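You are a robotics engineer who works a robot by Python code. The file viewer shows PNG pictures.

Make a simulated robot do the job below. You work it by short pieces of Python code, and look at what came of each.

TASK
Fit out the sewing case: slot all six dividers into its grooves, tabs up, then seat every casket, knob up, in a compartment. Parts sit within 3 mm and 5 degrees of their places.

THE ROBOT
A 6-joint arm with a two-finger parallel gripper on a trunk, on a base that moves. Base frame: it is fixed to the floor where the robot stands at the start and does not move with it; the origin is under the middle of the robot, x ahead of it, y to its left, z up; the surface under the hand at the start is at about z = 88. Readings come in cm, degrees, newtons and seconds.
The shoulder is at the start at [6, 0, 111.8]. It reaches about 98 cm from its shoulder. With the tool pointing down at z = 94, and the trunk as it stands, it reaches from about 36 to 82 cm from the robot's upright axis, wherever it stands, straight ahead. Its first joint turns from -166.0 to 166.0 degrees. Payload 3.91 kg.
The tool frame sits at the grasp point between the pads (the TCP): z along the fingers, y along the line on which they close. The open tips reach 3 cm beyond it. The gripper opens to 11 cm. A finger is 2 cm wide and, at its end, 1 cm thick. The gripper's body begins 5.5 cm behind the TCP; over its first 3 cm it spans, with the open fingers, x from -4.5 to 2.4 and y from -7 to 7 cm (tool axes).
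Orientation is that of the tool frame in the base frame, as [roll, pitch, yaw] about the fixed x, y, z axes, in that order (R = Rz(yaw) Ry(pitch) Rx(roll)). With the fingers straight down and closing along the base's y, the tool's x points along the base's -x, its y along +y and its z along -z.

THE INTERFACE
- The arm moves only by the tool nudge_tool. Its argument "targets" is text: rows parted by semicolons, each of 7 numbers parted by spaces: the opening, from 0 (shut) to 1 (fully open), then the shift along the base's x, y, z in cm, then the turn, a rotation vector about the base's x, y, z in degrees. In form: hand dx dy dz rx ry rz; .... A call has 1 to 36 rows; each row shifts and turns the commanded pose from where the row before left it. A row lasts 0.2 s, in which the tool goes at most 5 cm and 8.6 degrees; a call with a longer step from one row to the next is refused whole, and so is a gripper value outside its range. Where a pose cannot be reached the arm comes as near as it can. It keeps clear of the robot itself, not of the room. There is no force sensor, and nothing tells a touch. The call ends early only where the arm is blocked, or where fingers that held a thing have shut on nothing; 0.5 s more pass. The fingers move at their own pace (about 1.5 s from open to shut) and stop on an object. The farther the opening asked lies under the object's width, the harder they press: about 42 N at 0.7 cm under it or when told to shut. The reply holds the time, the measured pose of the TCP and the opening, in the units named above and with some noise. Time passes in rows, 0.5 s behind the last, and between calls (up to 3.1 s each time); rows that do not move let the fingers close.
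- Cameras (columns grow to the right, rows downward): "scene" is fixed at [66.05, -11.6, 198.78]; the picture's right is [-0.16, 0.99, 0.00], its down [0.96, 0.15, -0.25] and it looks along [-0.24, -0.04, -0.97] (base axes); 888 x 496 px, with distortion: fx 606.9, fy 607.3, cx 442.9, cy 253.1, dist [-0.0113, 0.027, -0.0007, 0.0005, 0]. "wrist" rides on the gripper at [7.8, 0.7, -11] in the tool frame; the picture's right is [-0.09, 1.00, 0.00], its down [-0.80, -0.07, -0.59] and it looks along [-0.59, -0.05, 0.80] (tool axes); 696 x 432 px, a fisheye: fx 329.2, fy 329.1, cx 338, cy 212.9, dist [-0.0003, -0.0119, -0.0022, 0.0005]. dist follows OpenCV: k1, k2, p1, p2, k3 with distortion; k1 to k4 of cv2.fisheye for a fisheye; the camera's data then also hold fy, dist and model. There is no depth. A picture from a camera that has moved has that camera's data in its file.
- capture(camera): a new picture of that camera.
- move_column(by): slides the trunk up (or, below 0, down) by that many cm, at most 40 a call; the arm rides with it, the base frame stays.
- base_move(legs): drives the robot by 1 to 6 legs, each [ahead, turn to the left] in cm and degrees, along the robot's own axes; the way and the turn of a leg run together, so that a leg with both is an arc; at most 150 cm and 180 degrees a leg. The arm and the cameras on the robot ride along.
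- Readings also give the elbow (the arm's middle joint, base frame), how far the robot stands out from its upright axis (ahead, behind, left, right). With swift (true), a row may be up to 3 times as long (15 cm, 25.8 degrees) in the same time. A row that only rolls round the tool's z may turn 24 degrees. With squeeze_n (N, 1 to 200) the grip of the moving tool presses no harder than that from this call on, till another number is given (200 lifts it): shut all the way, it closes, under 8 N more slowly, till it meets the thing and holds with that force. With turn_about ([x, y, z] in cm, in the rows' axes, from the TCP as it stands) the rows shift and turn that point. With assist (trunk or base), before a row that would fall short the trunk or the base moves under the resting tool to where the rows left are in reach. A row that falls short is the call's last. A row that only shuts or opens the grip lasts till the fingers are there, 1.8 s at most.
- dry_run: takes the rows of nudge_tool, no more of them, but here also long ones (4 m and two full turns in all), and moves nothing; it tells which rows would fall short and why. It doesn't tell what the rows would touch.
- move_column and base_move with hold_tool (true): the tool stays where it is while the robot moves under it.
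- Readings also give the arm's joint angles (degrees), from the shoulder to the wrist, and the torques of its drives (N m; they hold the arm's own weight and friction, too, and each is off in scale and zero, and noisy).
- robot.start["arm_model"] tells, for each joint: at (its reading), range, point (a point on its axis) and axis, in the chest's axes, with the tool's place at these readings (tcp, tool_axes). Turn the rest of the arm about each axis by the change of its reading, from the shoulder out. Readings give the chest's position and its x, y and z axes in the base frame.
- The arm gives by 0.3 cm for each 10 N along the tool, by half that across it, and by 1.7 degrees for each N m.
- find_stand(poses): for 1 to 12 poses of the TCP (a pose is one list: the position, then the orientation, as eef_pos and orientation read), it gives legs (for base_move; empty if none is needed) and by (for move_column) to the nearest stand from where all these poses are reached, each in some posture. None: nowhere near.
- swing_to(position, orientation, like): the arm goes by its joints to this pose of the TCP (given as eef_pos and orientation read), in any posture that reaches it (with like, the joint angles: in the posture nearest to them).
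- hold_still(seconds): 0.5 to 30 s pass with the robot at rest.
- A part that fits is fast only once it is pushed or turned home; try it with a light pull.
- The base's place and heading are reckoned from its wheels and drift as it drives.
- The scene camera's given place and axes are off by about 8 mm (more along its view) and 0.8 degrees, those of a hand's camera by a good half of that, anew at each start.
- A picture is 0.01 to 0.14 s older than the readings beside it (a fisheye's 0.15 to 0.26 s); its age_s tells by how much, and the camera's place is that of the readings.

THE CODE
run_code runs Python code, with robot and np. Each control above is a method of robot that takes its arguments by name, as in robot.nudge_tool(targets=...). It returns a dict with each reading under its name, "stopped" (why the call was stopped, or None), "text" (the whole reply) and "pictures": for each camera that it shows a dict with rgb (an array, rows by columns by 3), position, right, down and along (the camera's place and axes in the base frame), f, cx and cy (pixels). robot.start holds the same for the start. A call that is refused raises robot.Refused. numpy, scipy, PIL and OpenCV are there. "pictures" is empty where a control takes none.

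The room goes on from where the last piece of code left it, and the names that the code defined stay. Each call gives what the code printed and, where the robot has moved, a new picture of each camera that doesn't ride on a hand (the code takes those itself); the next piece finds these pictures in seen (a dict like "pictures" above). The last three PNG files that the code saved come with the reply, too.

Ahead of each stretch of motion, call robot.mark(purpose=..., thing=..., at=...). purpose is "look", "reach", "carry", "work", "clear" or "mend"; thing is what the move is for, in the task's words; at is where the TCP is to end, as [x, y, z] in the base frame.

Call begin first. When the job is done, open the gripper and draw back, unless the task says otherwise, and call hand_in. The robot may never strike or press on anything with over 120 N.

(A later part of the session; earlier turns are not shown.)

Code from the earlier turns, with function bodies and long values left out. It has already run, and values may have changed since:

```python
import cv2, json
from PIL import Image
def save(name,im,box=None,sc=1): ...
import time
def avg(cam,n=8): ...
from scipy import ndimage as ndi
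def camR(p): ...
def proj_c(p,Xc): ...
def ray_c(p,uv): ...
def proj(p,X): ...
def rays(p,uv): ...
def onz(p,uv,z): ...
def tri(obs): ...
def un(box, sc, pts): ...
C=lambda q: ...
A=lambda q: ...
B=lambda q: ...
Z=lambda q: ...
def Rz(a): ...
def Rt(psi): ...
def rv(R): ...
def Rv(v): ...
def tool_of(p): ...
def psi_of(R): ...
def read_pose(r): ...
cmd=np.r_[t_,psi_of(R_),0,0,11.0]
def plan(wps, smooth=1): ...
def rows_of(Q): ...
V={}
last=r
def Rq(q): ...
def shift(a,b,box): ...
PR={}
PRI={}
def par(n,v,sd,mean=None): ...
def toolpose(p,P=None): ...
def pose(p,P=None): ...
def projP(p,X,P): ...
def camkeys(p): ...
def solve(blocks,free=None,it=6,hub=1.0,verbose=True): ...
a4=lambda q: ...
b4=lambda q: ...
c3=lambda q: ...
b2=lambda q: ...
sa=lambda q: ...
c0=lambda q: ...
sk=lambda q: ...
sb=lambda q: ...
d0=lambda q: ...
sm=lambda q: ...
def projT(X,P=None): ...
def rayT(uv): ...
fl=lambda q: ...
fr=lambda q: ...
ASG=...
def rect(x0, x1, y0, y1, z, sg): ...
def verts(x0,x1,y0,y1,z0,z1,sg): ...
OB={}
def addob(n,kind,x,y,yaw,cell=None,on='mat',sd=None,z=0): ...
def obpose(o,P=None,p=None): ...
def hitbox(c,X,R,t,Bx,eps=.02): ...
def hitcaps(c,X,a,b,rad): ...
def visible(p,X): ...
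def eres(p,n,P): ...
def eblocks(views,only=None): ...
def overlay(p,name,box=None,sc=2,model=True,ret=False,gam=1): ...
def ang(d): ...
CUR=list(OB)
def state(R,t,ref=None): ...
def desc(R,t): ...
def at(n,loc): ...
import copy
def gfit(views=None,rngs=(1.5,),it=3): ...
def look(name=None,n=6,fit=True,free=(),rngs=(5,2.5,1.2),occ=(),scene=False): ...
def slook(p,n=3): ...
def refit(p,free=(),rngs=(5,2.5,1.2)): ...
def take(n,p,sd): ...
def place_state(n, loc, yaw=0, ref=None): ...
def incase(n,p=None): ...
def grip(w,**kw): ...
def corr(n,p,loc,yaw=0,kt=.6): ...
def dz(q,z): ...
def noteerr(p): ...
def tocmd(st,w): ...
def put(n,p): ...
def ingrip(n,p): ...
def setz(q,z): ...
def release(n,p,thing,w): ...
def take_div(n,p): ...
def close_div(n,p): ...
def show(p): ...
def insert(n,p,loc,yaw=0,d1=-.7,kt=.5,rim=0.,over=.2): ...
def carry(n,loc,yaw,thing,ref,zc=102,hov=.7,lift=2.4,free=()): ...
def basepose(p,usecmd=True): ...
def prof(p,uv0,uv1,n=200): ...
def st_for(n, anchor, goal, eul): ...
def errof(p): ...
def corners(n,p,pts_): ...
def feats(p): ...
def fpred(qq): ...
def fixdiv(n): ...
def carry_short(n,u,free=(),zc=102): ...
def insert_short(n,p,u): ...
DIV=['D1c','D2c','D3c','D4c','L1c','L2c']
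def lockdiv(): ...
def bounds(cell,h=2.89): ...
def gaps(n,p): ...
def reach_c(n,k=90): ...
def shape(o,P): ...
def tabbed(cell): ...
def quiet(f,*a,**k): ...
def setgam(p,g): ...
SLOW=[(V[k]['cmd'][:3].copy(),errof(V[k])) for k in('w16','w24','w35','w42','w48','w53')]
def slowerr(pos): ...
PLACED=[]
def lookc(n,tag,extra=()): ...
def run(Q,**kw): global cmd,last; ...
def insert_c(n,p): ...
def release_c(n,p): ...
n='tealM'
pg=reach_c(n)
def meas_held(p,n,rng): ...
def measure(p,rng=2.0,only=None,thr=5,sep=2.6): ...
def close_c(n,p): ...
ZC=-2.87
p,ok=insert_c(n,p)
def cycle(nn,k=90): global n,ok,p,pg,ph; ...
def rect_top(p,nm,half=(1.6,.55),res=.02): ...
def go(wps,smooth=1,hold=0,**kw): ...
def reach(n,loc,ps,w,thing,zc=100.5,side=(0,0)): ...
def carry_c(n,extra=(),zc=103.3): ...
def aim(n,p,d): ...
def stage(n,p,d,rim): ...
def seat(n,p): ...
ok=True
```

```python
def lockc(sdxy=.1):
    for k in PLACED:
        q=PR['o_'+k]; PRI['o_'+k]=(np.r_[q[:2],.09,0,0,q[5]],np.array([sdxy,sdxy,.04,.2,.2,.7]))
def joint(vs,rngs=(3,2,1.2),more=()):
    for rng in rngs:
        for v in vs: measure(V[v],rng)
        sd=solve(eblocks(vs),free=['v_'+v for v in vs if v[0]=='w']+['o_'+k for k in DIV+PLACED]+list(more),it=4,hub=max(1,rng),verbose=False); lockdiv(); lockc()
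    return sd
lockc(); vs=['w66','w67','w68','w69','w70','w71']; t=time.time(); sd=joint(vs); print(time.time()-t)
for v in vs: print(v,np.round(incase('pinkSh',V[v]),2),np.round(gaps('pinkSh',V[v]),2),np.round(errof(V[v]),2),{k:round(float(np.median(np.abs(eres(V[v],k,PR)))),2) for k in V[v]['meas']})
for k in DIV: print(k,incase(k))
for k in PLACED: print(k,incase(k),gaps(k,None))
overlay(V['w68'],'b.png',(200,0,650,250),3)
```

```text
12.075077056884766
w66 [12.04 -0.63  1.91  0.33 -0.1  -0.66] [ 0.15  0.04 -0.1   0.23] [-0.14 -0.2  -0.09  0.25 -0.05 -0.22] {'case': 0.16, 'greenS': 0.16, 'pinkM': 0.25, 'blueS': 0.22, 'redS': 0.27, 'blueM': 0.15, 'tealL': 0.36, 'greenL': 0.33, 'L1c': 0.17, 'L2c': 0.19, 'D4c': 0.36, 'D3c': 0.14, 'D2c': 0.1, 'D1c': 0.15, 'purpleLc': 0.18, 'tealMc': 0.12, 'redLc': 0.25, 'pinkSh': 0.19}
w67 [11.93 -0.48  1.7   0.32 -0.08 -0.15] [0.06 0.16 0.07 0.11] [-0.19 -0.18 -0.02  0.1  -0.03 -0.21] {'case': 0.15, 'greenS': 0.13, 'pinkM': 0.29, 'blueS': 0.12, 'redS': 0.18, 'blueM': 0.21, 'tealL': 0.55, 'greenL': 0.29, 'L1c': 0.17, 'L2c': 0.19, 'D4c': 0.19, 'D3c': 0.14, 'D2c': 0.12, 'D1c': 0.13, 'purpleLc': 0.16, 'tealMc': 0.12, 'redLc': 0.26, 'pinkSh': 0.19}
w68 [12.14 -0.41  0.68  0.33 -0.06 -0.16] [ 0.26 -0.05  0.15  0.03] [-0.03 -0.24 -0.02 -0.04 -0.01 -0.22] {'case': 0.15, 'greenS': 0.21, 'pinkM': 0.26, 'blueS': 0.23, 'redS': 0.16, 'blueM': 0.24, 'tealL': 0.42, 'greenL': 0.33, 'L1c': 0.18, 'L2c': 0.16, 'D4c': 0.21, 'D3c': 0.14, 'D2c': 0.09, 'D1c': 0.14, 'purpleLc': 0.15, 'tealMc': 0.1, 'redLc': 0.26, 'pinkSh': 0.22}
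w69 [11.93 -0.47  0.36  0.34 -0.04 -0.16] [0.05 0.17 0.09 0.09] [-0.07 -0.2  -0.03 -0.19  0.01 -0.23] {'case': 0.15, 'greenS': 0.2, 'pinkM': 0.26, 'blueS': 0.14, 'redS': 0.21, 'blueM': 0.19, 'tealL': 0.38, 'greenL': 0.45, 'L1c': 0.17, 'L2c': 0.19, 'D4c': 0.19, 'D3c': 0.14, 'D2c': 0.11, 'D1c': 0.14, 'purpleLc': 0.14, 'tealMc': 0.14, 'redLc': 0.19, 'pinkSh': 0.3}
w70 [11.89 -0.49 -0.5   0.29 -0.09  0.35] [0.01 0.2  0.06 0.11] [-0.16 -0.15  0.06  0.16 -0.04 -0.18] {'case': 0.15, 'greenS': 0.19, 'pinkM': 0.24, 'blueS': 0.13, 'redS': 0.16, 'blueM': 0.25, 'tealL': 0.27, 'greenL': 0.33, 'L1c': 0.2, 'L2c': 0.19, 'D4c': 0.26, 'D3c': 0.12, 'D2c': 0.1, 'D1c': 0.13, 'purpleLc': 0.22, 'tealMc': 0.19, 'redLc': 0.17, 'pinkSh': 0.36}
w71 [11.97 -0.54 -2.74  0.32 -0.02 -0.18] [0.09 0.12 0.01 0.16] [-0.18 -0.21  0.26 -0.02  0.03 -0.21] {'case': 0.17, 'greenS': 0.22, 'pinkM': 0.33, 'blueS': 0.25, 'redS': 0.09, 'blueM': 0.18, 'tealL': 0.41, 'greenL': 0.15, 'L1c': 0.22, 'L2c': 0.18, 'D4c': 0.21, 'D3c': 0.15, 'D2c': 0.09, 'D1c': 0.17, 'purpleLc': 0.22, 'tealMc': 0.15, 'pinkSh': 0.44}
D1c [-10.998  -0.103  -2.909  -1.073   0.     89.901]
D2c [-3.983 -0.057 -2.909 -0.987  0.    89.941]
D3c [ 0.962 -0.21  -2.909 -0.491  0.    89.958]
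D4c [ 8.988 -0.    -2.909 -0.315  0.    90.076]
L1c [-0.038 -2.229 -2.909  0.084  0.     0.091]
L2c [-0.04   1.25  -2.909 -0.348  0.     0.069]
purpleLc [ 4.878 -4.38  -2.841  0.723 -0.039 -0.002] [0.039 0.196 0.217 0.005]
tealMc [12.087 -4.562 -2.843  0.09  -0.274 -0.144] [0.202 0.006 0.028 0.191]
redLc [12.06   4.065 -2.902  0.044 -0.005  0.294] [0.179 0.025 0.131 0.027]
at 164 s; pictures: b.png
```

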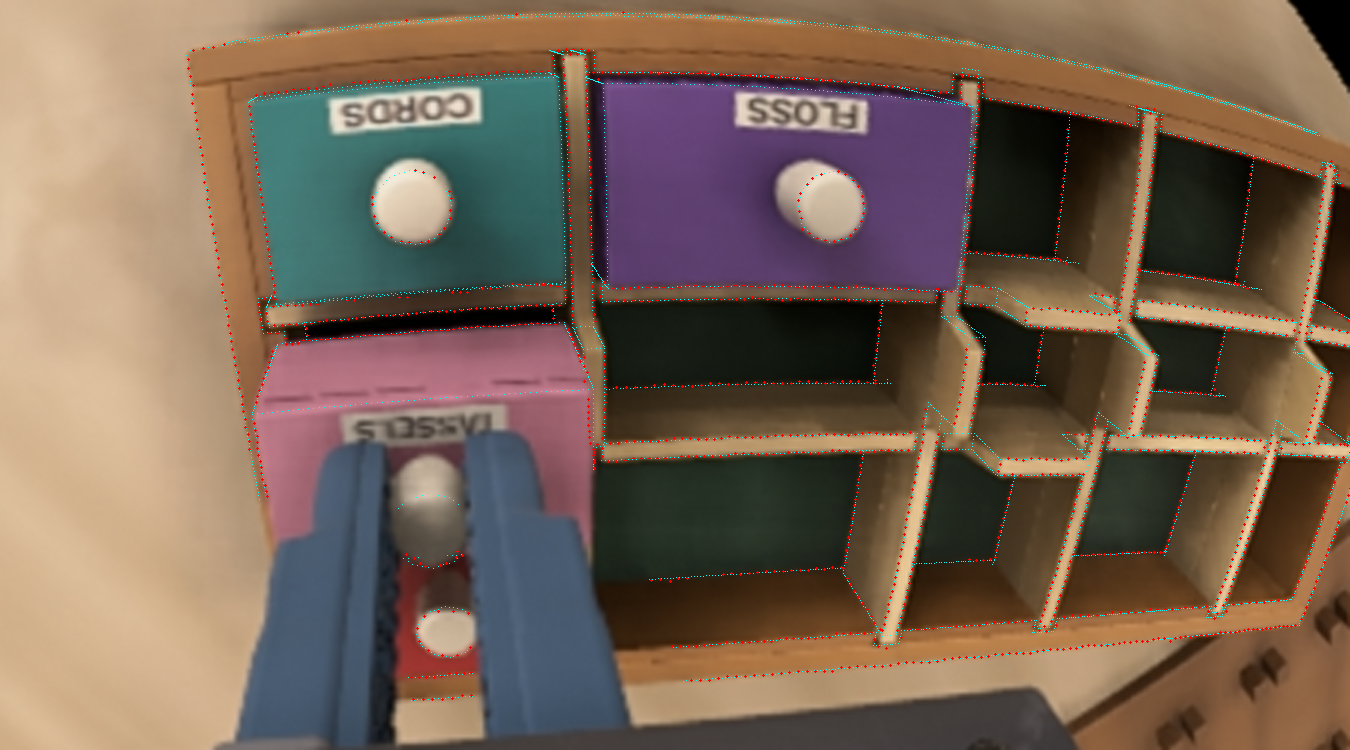

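```python
REC=[errof(V[k]) for k in('w56','w57','w60','w61','w62','w66','w67','w68','w69','w70')]
def recerr():
    w=.8**np.arange(len(REC))[::-1]; return w@np.array(REC)/w.sum()
def lookc(n,tag,extra=()):
    hf=[n+'h'] if tag=='hover' else []
    far=[o for o in CUR if OB[o]['on']=='mat']
    p=quiet(look,n=4,fit=False); p['obs']=[o for o in p['obs'] if o not in far]
    PR['v_'+p['name']][:3]=(cmd[:3]+recerr()[:3]-p['_tool'][1])*.7
    quiet(refit,p,hf,(7,3.5)); quiet(refit,p,[*hf,*PLACED],(3,2)); quiet(refit,p,[*hf,*DIV,*PLACED],(2,1.2)); lockdiv(); lockc()
    rs={k:(round(float(np.median(np.abs(eres(p,k,PR)))),2),len(p['meas'][k]['ei'])) for k in(n+'h','case') if k in p['meas']}
    print(tag,p['name'],'pose',np.round(incase(n+'h',p),2),'gaps',np.round(gaps(n+'h',p),2),'res',rs,'err',np.round(errof(p),2))
    if hf: print('    hand',np.round(PR['o_'+n+'h'],2))
    for k in extra: print('    ',k,np.round(incase(k),2),np.round(gaps(k,None),2))
    if tag in('hover','near'): REC.append(errof(p))
    return p
def lockdiv():
    Rc,tc=obpose(OB['case'])
    for n in DIV:
        q=PR['o_'+n]; q[2]=.07; q[4]=0; e=incase(n); i=1 if n[0]=='D' else 0; e[i]=np.clip(e[i],-.05,.05); q[:2]=(Rc@e[:3]+tc)[:2]
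        PRI['o_'+n]=(q.copy(),np.array([.025,.025,0,.3,0,.08]))
lockdiv()
def carry_c(n,extra=(),zc=103.3):
    cell=ASG[n]; loc=bounds(cell).mean(1); hov=1.85 if tabbed(cell) else .55
    st=place_state(n,[*loc,hov],0); e=recerr(); e[3]*=.5; tg=np.r_[st-e,0]
    robot.mark(purpose='carry',thing='casket',at=(tg[:3]+[0,0,ZC-hov]).tolist())
    r=go([(setz(cmd,zc),2.8),(setz(tg,max(zc,tg[2]+2.9)),4.9),(dz(tg,.5),1.5),(tg,.5)],hold=2)
    if r['stopped'] or r['width']<.8: raise RuntimeError('carry failed')
    p=lookc(n,'hover',extra); return p
def aim(n,p,d):
    loc=bounds(ASG[n]).mean(1); e0=incase(n+'h',p); i,j=ASG[n]
    if d>0: loc+={(0,1):[-.04,0],(2,0):[0,-.04],(2,2):[0,.04]}.get((i,j),[0,0])
    tg=corr(n,p,[*loc,d],0,.5 if np.abs(e0[3:5]).max()>.9 else 0); de=errof(p)-recerr()
    tg[:2]+=np.clip(.45*de[:2],-.04,.04); tg[3]+=.5*de[3]
    return tg,np.abs(loc-e0[:2]).max()
def stage(n,p,d,rim):
    tg,c=aim(n,p,d); z0=incase(n+'h',p)[2]
    if c>.28 and z0>rim+.3:
        r=go([(dz(tg,min(z0-.1,rim+.36)-d),.3)],hold=1); p=lookc(n,'near')
        tg,c=aim(n,p,d); z0=incase(n+'h',p)[2]
    tq0=np.array(last['joint torques'])
    a=dz(tg,min(z0-.05,rim+.35)-d); a[2]=min(a[2],cmd[2]-.03)
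    r=go([(a,.15 if c>.1 else .3),(tg,.36)],hold=1)
    p=lookc(n,'stage'); e=incase(n+'h',p); dt=np.array(r['joint torques'])-tq0
    ok=not r['stopped'] and e[2]<rim-.3 and dt[1]<2.5 and abs(dt[0])<2.5
    print('    dtq',np.round(dt,1),'OK' if ok else 'NOT ENTERED')
    if ok: REC.append(errof(p))
    return p,ok
def release_c(n,p):
    release(n,p,'casket',2.1); PR['o_'+n+'c'][2]=.09; PLACED.append(n+'c'); lockc()
ZC=-2.82
cycle('greenL')
```

```text
t 164.2 rows 1 cmd [ 58.29 -60.53  96.14  49.76] read-cmd [-0.3  -0.12  0.29] w 2.1 
===== greenL (3, 2)
in grip [  0.1    0.06  -6.77   0.18  -0.07 -89.94] None
 t 170.5 rows 1 cmd [48.33 24.16 95.51 -6.7 ] read-cmd [-0.18 -0.04 -0.15] w 1.15 
 t 176.0 rows 27 cmd [ 55.81 -52.65  99.73  48.96] read-cmd [ 0.02 -0.23 -0.01] w 1.15 
hover w73 pose [ 5.15  3.97  0.47  0.4   0.09 -0.07] gaps [ 0.29 -0.08  0.05  0.13] res {'greenLh': (0.19, 168), 'case': (0.16, 445)} err [ 0.01 -0.31 -0.05 -0.22  0.1  -0.02]
    hand [  0.08  -0.02  -6.75   0.72  -0.06 -89.74]
     pinkSc [12.11 -0.56 -2.9  -0.02 -0.06 -0.18] [ 0.22 -0.02  0.01  0.18]
 t 177.7 rows 8 cmd [ 55.74 -52.53  98.65  48.91] read-cmd [-0.08 -0.08 -0.03] w 1.15 
stage w74 pose [ 4.93  4.   -0.53  0.42  0.13 -0.08] gaps [0.07 0.15 0.09 0.1 ] res {'greenLh': (0.19, 102), 'case': (0.16, 455)} err [-0.06 -0.26  0.03 -0.18  0.14 -0.05]
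    dtq [-0.4  0.2 -0.1 -0.4  0.  -0.  -0. ] OK
 t 179.0 rows 6 cmd [ 55.77 -52.55  96.28  48.99] read-cmd [-0.17 -0.01  0.21] w 1.15 
home w75 pose [ 4.92  4.05 -2.78  0.38  0.12 -0.05] gaps [0.05 0.17 0.13 0.06] res {'greenLh': (0.31, 90), 'case': (0.16, 469)} err [-0.06 -0.2   0.15 -0.23  0.13 -0.  ]
    dtq [-1.   1.9 -0.1  0.8  0.2 -0.2  0.1]
RESULT greenL True
at 179 s; pictures: scene, greenL.png
```

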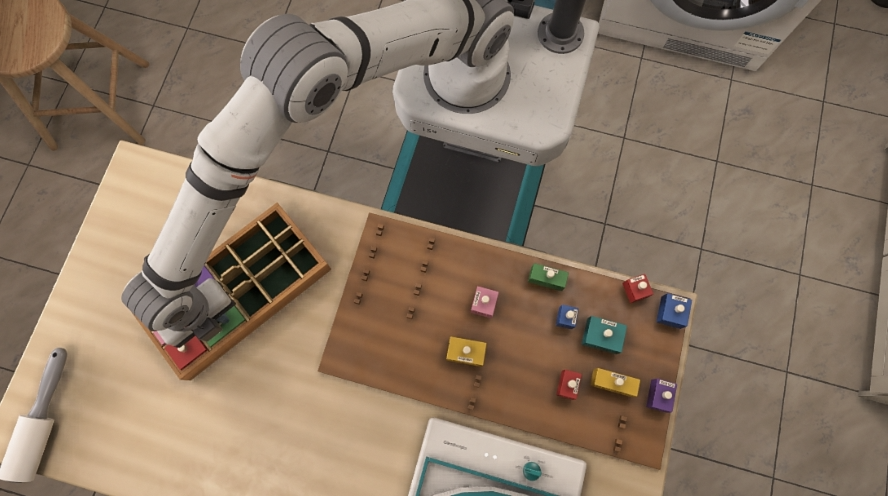

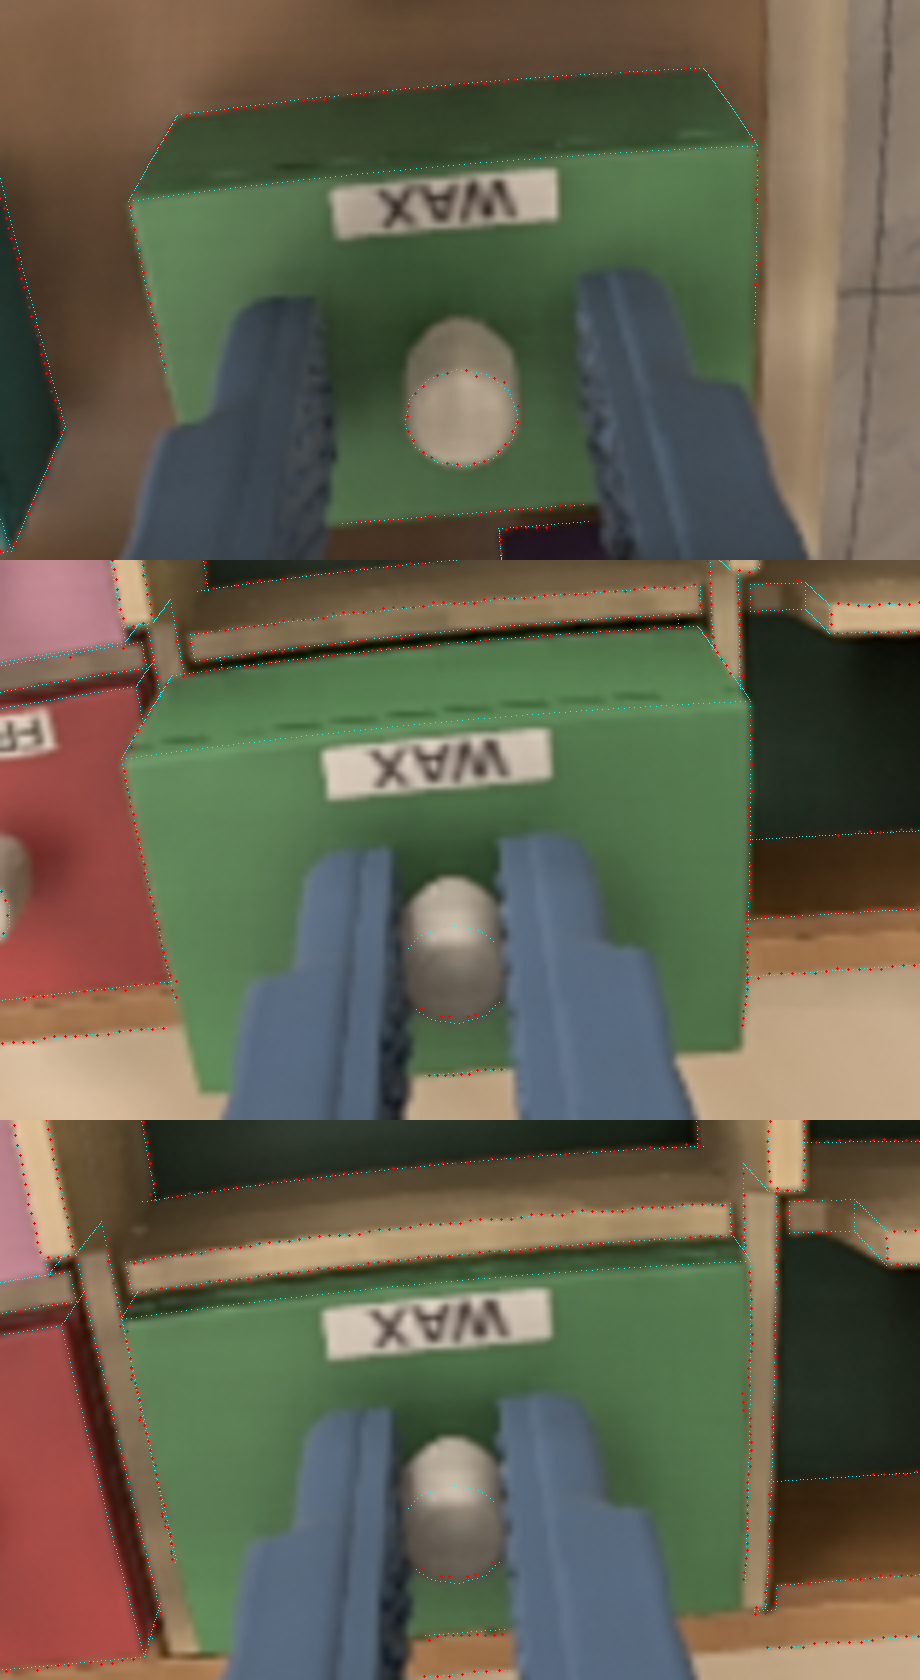

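```python
cycle('yellowL')
```

```text
t 179.6 rows 1 cmd [ 55.77 -52.55  96.28  48.99] read-cmd [-0.04 -0.1   0.12] w 2.1 
===== yellowL (3, 1)
in grip [ -0.25   0.19  -6.87  -0.14   0.06 -89.81] None
 t 185.4 rows 2 cmd [55.18 17.31 95.51 -6.62] read-cmd [-0.09 -0.16 -0.1 ] w 1.1 
 t 190.5 rows 25 cmd [ 53.04 -55.77 101.12  48.89] read-cmd [ 0.07 -0.12  0.08] w 1.1 
hover w77 pose [ 5.18 -0.39  1.9   0.79  0.07  0.17] gaps [ 0.32 -0.09  0.17  0.01] res {'yellowLh': (0.19, 145), 'case': (0.15, 646)} err [ 0.08 -0.34  0.06  0.18  0.16 -0.34]
    hand [ -0.21  -0.01  -6.82   0.42   0.03 -89.84]
     greenLc [ 5.06  4.12 -2.88 -0.01  0.05 -0.13] [ 0.2   0.03  0.2  -0.02]
 t 192.4 rows 9 cmd [ 52.88 -55.74  99.91  48.81] read-cmd [-0.19 -0.14  0.09] w 1.1 
stage w78 pose [ 4.87 -0.52  0.72  0.82  0.02  0.14] gaps [0.01 0.22 0.05 0.14] res {'yellowLh': (0.2, 142), 'case': (0.14, 669)} err [-0.07 -0.26  0.1   0.24  0.12 -0.37]
    dtq [-0.  -0.   0.2 -0.3 -0.   0.2  0. ] OK
 t 194.3 rows 9 cmd [ 52.98 -55.78  98.58  48.75] read-cmd [-0.02 -0.21  0.02] w 1.1 
stage w79 pose [ 5.03 -0.53 -0.64  0.85  0.    0.12] gaps [0.17 0.07 0.04 0.15] res {'yellowLh': (0.45, 81), 'case': (0.14, 598)} err [-0.06 -0.33  0.06  0.28  0.1  -0.4 ]
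    dtq [ 0.2 -0.1 -0.2  0.1 -0.  -0.1  0. ] OK
 t 195.6 rows 6 cmd [ 52.97 -55.73  96.32  48.63] read-cmd [-0.04 -0.13  0.25] w 1.1 
home w80 pose [ 5.   -0.39 -2.77  0.74  0.12 -0.32] gaps [0.13 0.1  0.17 0.02] res {'yellowLh': (0.57, 63), 'case': (0.14, 557)} err [ 0.03 -0.26  0.19 -0.05  0.21 -0.29]
    dtq [-1.1  0.9  0.1  1.3  0.1 -0.2  0.1]
RESULT yellowL True
at 196 s; pictures: scene, yellowL.png
```

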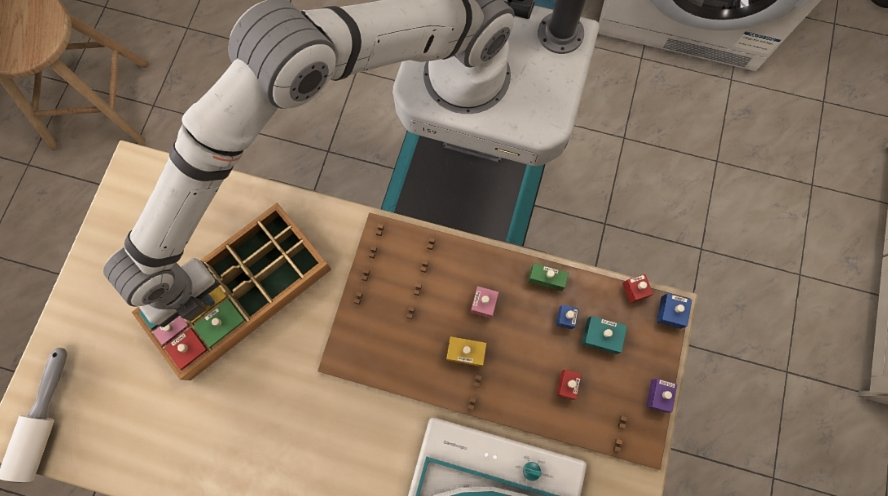

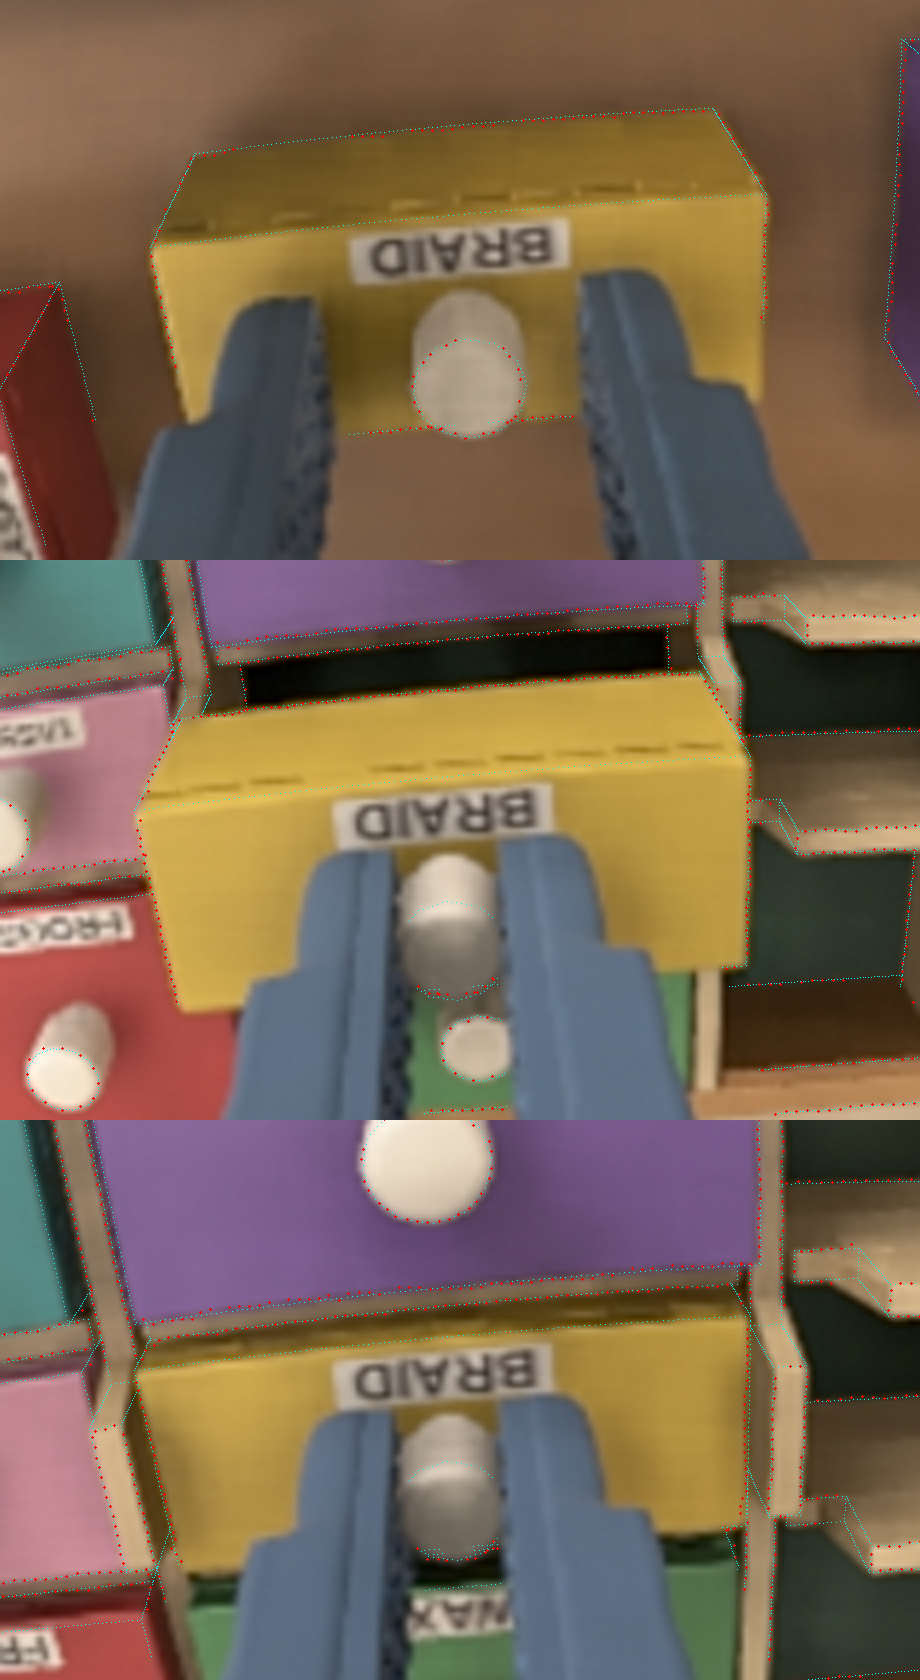

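```python
def aim(n,p,d):
    loc=bounds(ASG[n]).mean(1); e0=incase(n+'h',p); i,j=ASG[n]
    if d>0: loc+={(0,1):[-.04,0],(2,0):[0,-.04],(2,2):[0,.04]}.get((i,j),[0,0])
    tg=corr(n,p,[*loc,d],0,.5 if np.abs(e0[3:5]).max()>1.1 else 0); de=errof(p)-recerr()
    tg[:2]+=np.clip(.6*de[:2],-.07,.07); tg[3]+=.5*de[3]
    return tg,np.abs(loc-e0[:2]).max()
cycle('pinkM')
```

```text
t 196.2 rows 1 cmd [ 52.97 -55.73  96.32  48.63] read-cmd [ 0.07 -0.07 -0.  ] w 2.1 
===== pinkM (2, 0)
in grip [  0.21   0.22  -6.89   0.39   0.17 -89.96] None
 t 201.1 rows 2 cmd [44.53 -7.28 95.51 83.29] read-cmd [-0.12 -0.05  0.17] w 1.09 
 t 205.2 rows 20 cmd [ 45.2  -54.79 101.11  48.97] read-cmd [-0.1   0.01 -0.12] w 1.09 
hover w82 pose [-1.64 -4.46  1.7   0.27 -0.37 -0.41] gaps [-0.06  0.19  0.12  0.06] res {'pinkMh': (0.29, 101), 'case': (0.18, 499)} err [-0.13 -0.09 -0.08 -0.07 -0.2  -0.46]
    hand [  0.13  -0.02  -6.87   0.45   0.09 -90.25]
     yellowLc [ 5.01 -0.36 -2.89  0.02  0.03  0.05] [0.14 0.1  0.22 0.01]
 t 206.7 rows 7 cmd [ 45.21 -54.86 100.09  49.32] read-cmd [-0.06 -0.07  0.09] w 1.09 
stage w83 pose [-1.54 -4.59  0.81  0.23 -0.31  0.11] gaps [0.07 0.1  0.   0.19] res {'pinkMh': (0.19, 99), 'case': (0.17, 513)} err [-0.14 -0.19  0.05  0.11 -0.15 -0.42]
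    dtq [-0.1 -0.3  0.4 -0.2  0.   0.   0. ] OK
 t 208.4 rows 8 cmd [ 45.25 -54.78  98.68  49.22] read-cmd [-0.16 -0.08 -0.1 ] w 1.09 
stage w84 pose [-1.56 -4.43 -0.63  0.22 -0.35  0.09] gaps [0.07 0.11 0.16 0.04] res {'pinkMh': (0.31, 51), 'case': (0.19, 461)} err [-0.09 -0.14  0.02  0.18 -0.18 -0.4 ]
    dtq [ 0.3 -0.1  0.1  1.   0.1 -0.  -0. ] OK
 t 209.7 rows 6 cmd [ 45.24 -54.82  96.41  49.14] read-cmd [-0.19 -0.03  0.02] w 1.09 
home w85 pose [-1.47 -4.53 -2.78  0.29 -0.37  0.08] gaps [0.15 0.01 0.07 0.14] res {'pinkMh': (0.31, 52), 'case': (0.2, 447)} err [-0.08 -0.22  0.13  0.27 -0.2  -0.48]
    dtq [ 0.4  2.8 -0.5  1.7 -0.3  0.1 -0.1]
RESULT pinkM True
at 210 s; pictures: scene, pinkM.png
```

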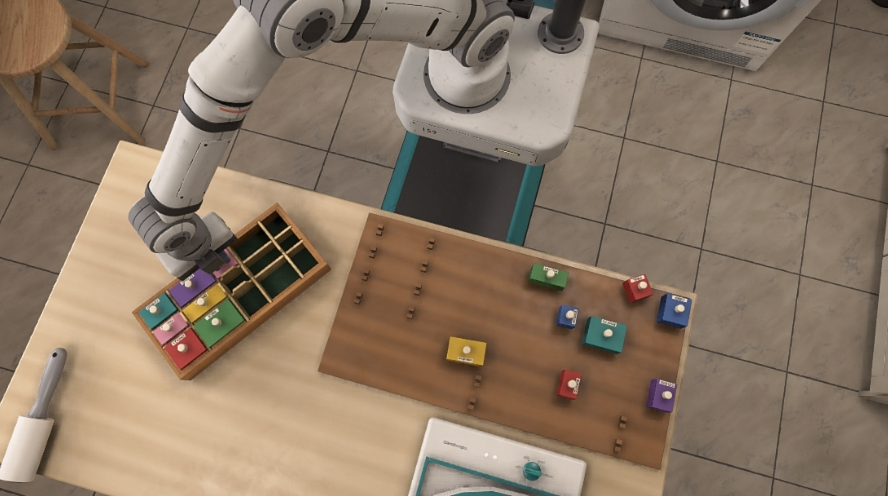

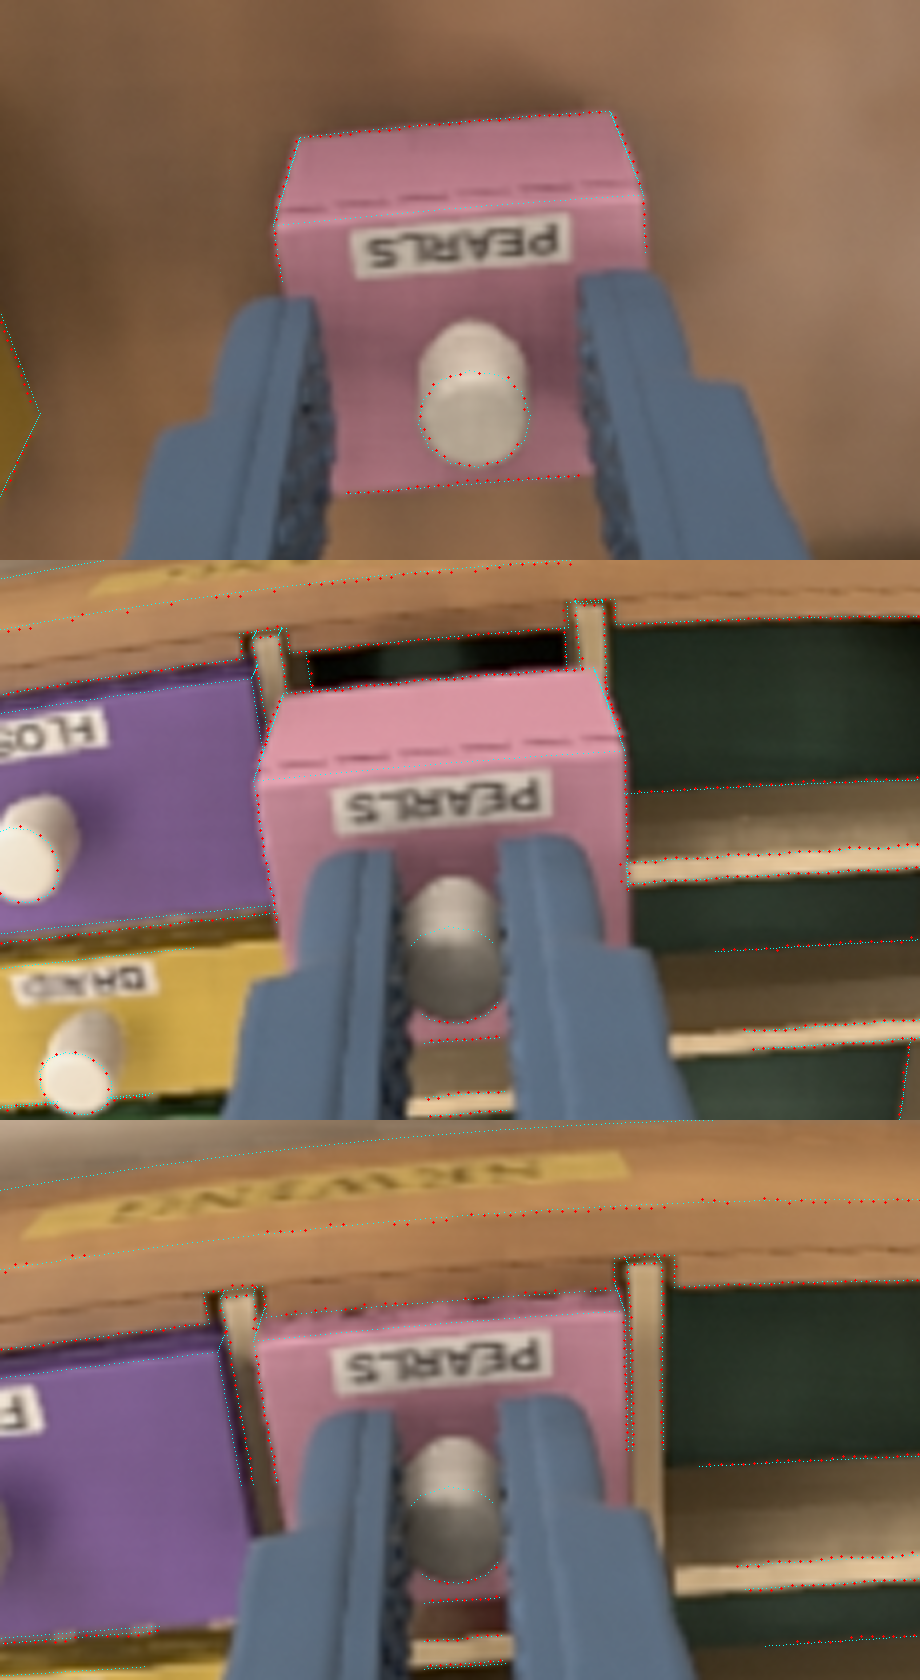

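```python
cycle('redM')
```

```text
t 210.5 rows 1 cmd [ 45.24 -54.82  96.41  49.14] read-cmd [-0.21 -0.22  0.05] w 2.09 
===== redM (2, 1)
in grip [  0.12   0.05  -6.83   0.21  -0.04 -89.82] None
 t 216.4 rows 1 cmd [56.68  9.27 95.51 83.45] read-cmd [-0.06  0.    0.01] w 1.08 
 t 221.1 rows 23 cmd [ 47.92 -51.76 101.06  48.84] read-cmd [ 0.   -0.01  0.11] w 1.08 
hover w87 pose [-1.54 -0.37  2.02  0.4   0.05 -0.03] gaps [0.07 0.09 0.23 0.01] res {'redMh': (0.2, 90), 'case': (0.15, 614)} err [ 0.   -0.1   0.15 -0.14  0.02 -0.4 ]
    hand [  0.07  -0.02  -6.74   0.54  -0.05 -89.65]
     pinkMc [-1.49 -4.58 -2.89  0.05 -0.05 -0.04] [0.12 0.04 0.02 0.18]
 t 223.0 rows 9 cmd [ 47.9  -51.8   99.72  48.77] read-cmd [-0.12 -0.05  0.03] w 1.08 
stage w88 pose [-1.44 -0.53  0.51  0.43  0.09 -0.03] gaps [0.15 0.01 0.06 0.17] res {'redMh': (0.31, 65), 'case': (0.16, 602)} err [-0.02 -0.25 -0.01 -0.08  0.05 -0.43]
    dtq [-0.1  0.  -0.  -0.1 -0.  -0.1 -0.1] OK
 t 224.6 rows 7 cmd [ 47.91 -51.74  98.61  48.75] read-cmd [-0.03 -0.12  0.03] w 1.08 
stage w89 pose [-1.45 -0.42 -0.52  0.46  0.05 -0.03] gaps [0.16 0.02 0.18 0.06] res {'redMh': (0.32, 58), 'case': (0.15, 547)} err [ 0.04 -0.22  0.07 -0.05  0.02 -0.46]
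    dtq [-0.5  0.6  0.5  0.2 -0.   0.   0. ] OK
 t 225.9 rows 6 cmd [ 47.84 -51.74  96.22  48.78] read-cmd [-0.1   0.03  0.18] w 1.08 
home w90 pose [-1.55 -0.39 -2.8   0.38 -0.01 -0.01] gaps [0.07 0.14 0.2  0.03] res {'redMh': (0.44, 28), 'case': (0.14, 519)} err [ 0.05 -0.12  0.17 -0.06 -0.05 -0.38]
    dtq [ 0.9  1.3 -0.9  0.8 -0.1 -0.1 -0. ]
RESULT redM True
at 226 s; pictures: scene, redM.png
```

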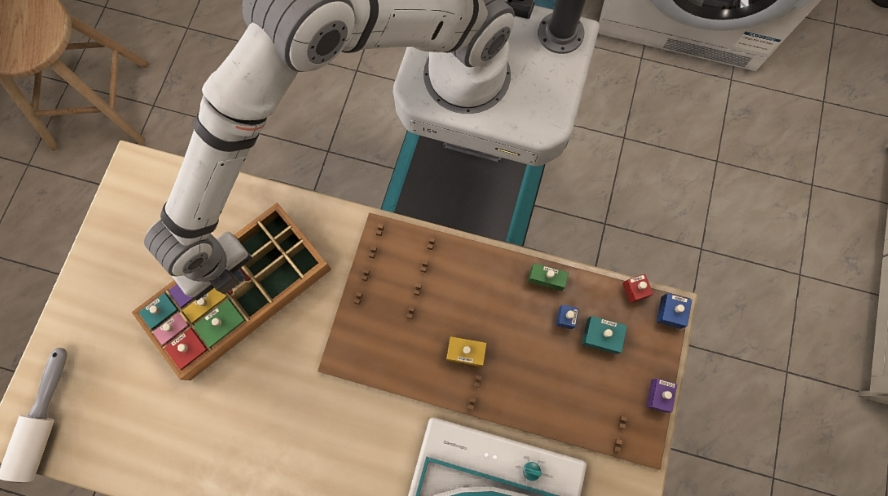

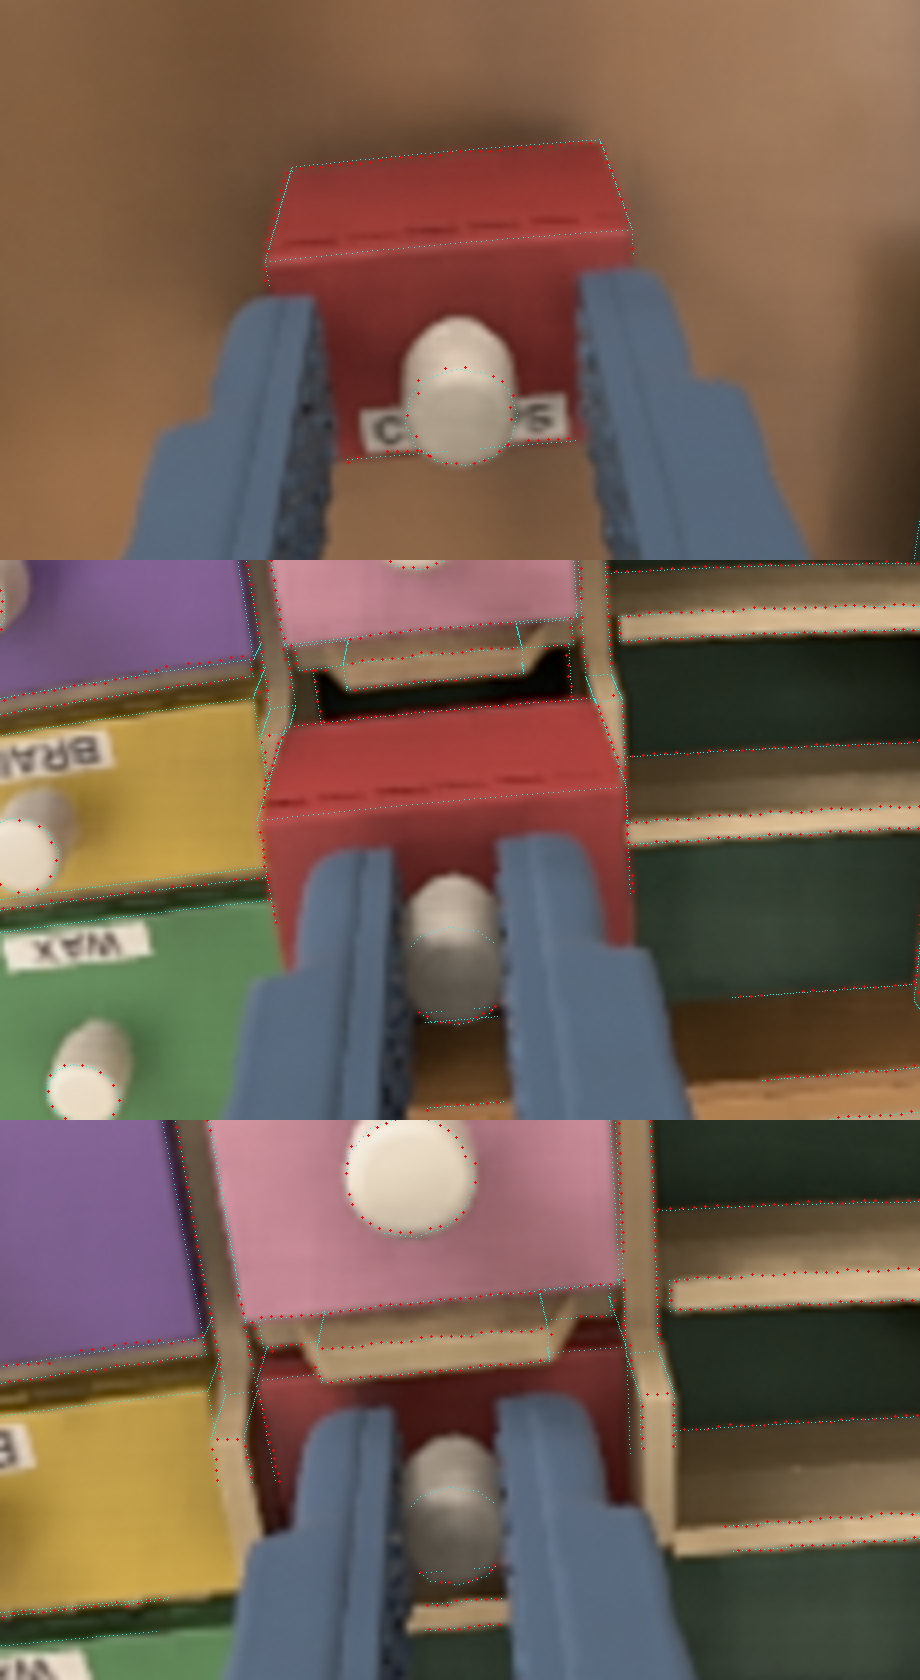

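```python
cycle('blueM')
```

```text
t 226.7 rows 1 cmd [ 47.84 -51.74  96.22  48.78] read-cmd [-0.06 -0.07  0.19] w 2.11 
===== blueM (2, 2)
in grip [ -0.2   -0.09  -6.99  -0.01   0.24 -90.14] None
 t 232.8 rows 1 cmd [41.   26.56 95.51 -6.53] read-cmd [ 0.01 -0.02  0.14] w 1.1 
 t 238.1 rows 26 cmd [ 51.   -48.15 101.2   49.21] read-cmd [-0.05 -0.12  0.05] w 1.09 
hover w92 pose [-1.48  4.02  1.89 -0.13  0.2  -0.38] gaps [0.11 0.07 0.07 0.08] res {'blueMh': (0.2, 117), 'case': (0.16, 446)} err [ 0.04 -0.19  0.01 -0.23  0.15 -0.11]
    hand [ -0.24  -0.    -6.86   0.13   0.28 -90.28]
     redMc [-1.58 -0.5  -2.88  0.17  0.2  -0.09] [0.02 0.18 0.09 0.13]
 t 239.6 rows 7 cmd [ 51.05 -48.1   99.98  49.49] read-cmd [ 0.15 -0.03  0.15] w 1.09 
stage w93 pose [-1.41  4.23  0.77 -0.11  0.21  0.12] gaps [ 0.17  0.03  0.3  -0.13] res {'blueMh': (0.3, 117), 'case': (0.17, 456)} err [ 0.18 -0.12  0.1  -0.02  0.16 -0.14]
    dtq [ 0.4  1.1  0.2  0.  -0.  -0.  -0. ] OK
 t 241.6 rows 9 cmd [ 50.93 -48.18  98.61  49.38] read-cmd [ 0.04  0.04 -0.04] w 1.09 
stage w94 pose [-1.45  4.06 -0.64 -0.31 -0.17 -0.  ] gaps [0.14 0.07 0.14 0.04] res {'blueMh': (0.19, 83), 'case': (0.16, 467)} err [ 0.14 -0.09  0.07 -0.03 -0.21  0.07]
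    dtq [-2.1  0.3  0.5 -0.3  0.6 -0.2 -0. ] OK
 t 242.8 rows 6 cmd [ 50.89 -48.19  96.35  49.38] read-cmd [-0.01  0.17  0.16] w 1.09 
home w95 pose [-1.6   4.06 -2.8   0.01  0.05  0.06] gaps [0.03 0.23 0.12 0.05] res {'blueMh': (0.19, 70), 'case': (0.17, 492)} err [ 0.06 -0.04  0.17  0.03  0.   -0.25]
    dtq [ 1.1  0.8 -0.   1.6 -0.4 -0.2  0. ]
RESULT blueM True
at 243 s; pictures: scene, blueM.png
```

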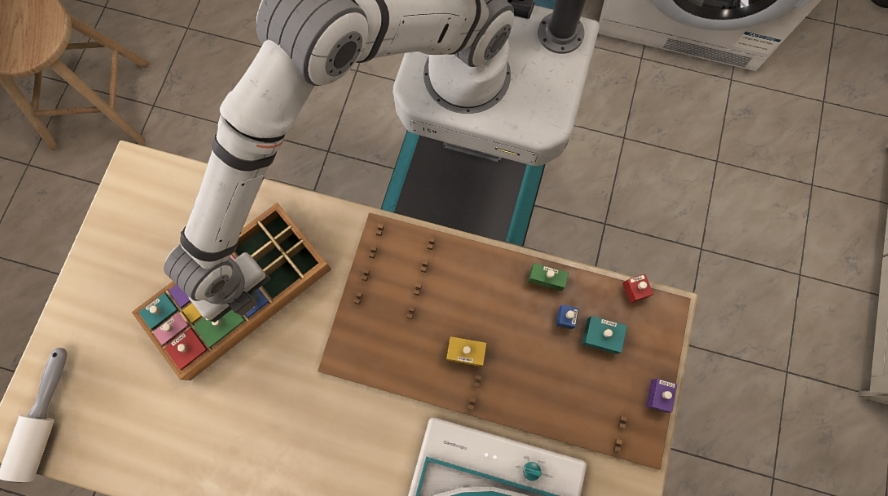

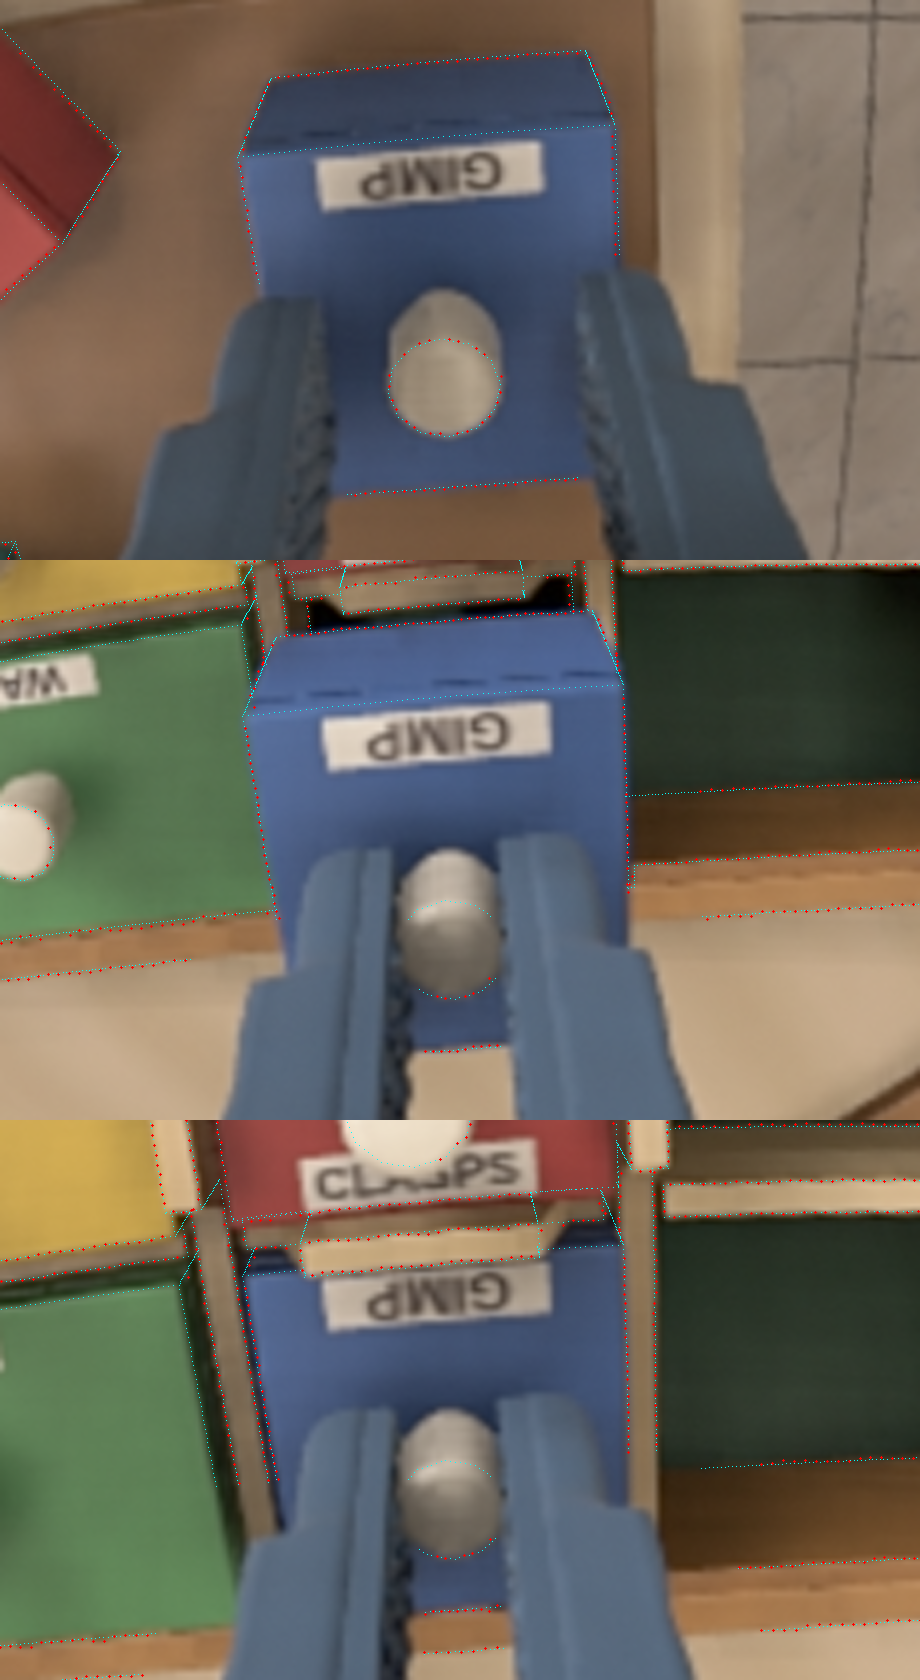

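```python
cycle('greenS')
```

```text
t 243.6 rows 1 cmd [ 50.89 -48.19  96.35  49.38] read-cmd [0.11 0.08 0.05] w 2.08 
===== greenS (1, 1)
in grip [ -0.36   0.07  -6.87  -0.24  -0.11 -89.76] None
 t 248.7 rows 2 cmd [38.    3.61 95.51 -6.73] read-cmd [ 0.13  0.01 -0.08] w 1.12 
 t 253.0 rows 21 cmd [ 43.3  -47.84 101.06  48.85] read-cmd [ 0.07  0.02 -0.18] w 1.12 
hover w97 pose [-7.45 -0.31  1.76  0.4  -0.12 -0.11] gaps [ 0.18  0.01  0.28 -0.05] res {'greenSh': (0.28, 109), 'case': (0.21, 546)} err [ 0.19 -0.07 -0.08 -0.13 -0.13 -0.1 ]
    hand [  0.    -0.03  -6.77   0.29  -0.1  -89.77]
     blueMc [-1.58  4.1  -2.88  0.08  0.03  0.27] [ 0.03  0.21  0.16 -0.01]
 t 254.8 rows 8 cmd [ 43.2  -47.86  99.99  48.93] read-cmd [ 0.17  0.02 -0.14] w 1.12 
stage w98 pose [-7.58 -0.36  0.74  0.43 -0.1  -0.13] gaps [ 0.05  0.13  0.24 -0.02] res {'greenSh': (0.31, 113), 'case': (0.18, 551)} err [ 0.17  0.   -0.02 -0.22 -0.11 -0.12]
    dtq [ 0.7  0.6  0.2 -0.2  0.  -0.1  0.1] OK
 t 256.6 rows 9 cmd [ 43.2  -47.91  98.65  48.99] read-cmd [ 0.12 -0.19  0.02] w 1.12 
stage w99 pose [-7.47 -0.53 -0.61  0.48 -0.07 -0.11] gaps [0.15 0.04 0.07 0.15] res {'greenSh': (0.57, 58), 'case': (0.19, 488)} err [ 0.14 -0.15 -0.02 -0.26 -0.08 -0.18]
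    dtq [-0.3 -0.9 -0.3  0.6 -0.  -0.  -0. ] OK
 t 257.9 rows 6 cmd [ 43.18 -47.87  96.35  49.1 ] read-cmd [0.16 0.06 0.11] w 1.12 
home w100 pose [-7.5  -0.44 -2.77  0.45 -0.12 -0.12] gaps [0.12 0.06 0.16 0.07] res {'greenSh': (1.17, 41), 'case': (0.18, 486)} err [ 0.19 -0.1   0.11 -0.39 -0.13 -0.15]
    dtq [ 0.1  2.6  0.   0.5  0.1 -0.1 -0.1]
RESULT greenS True
at 258 s; pictures: scene, greenS.png
```

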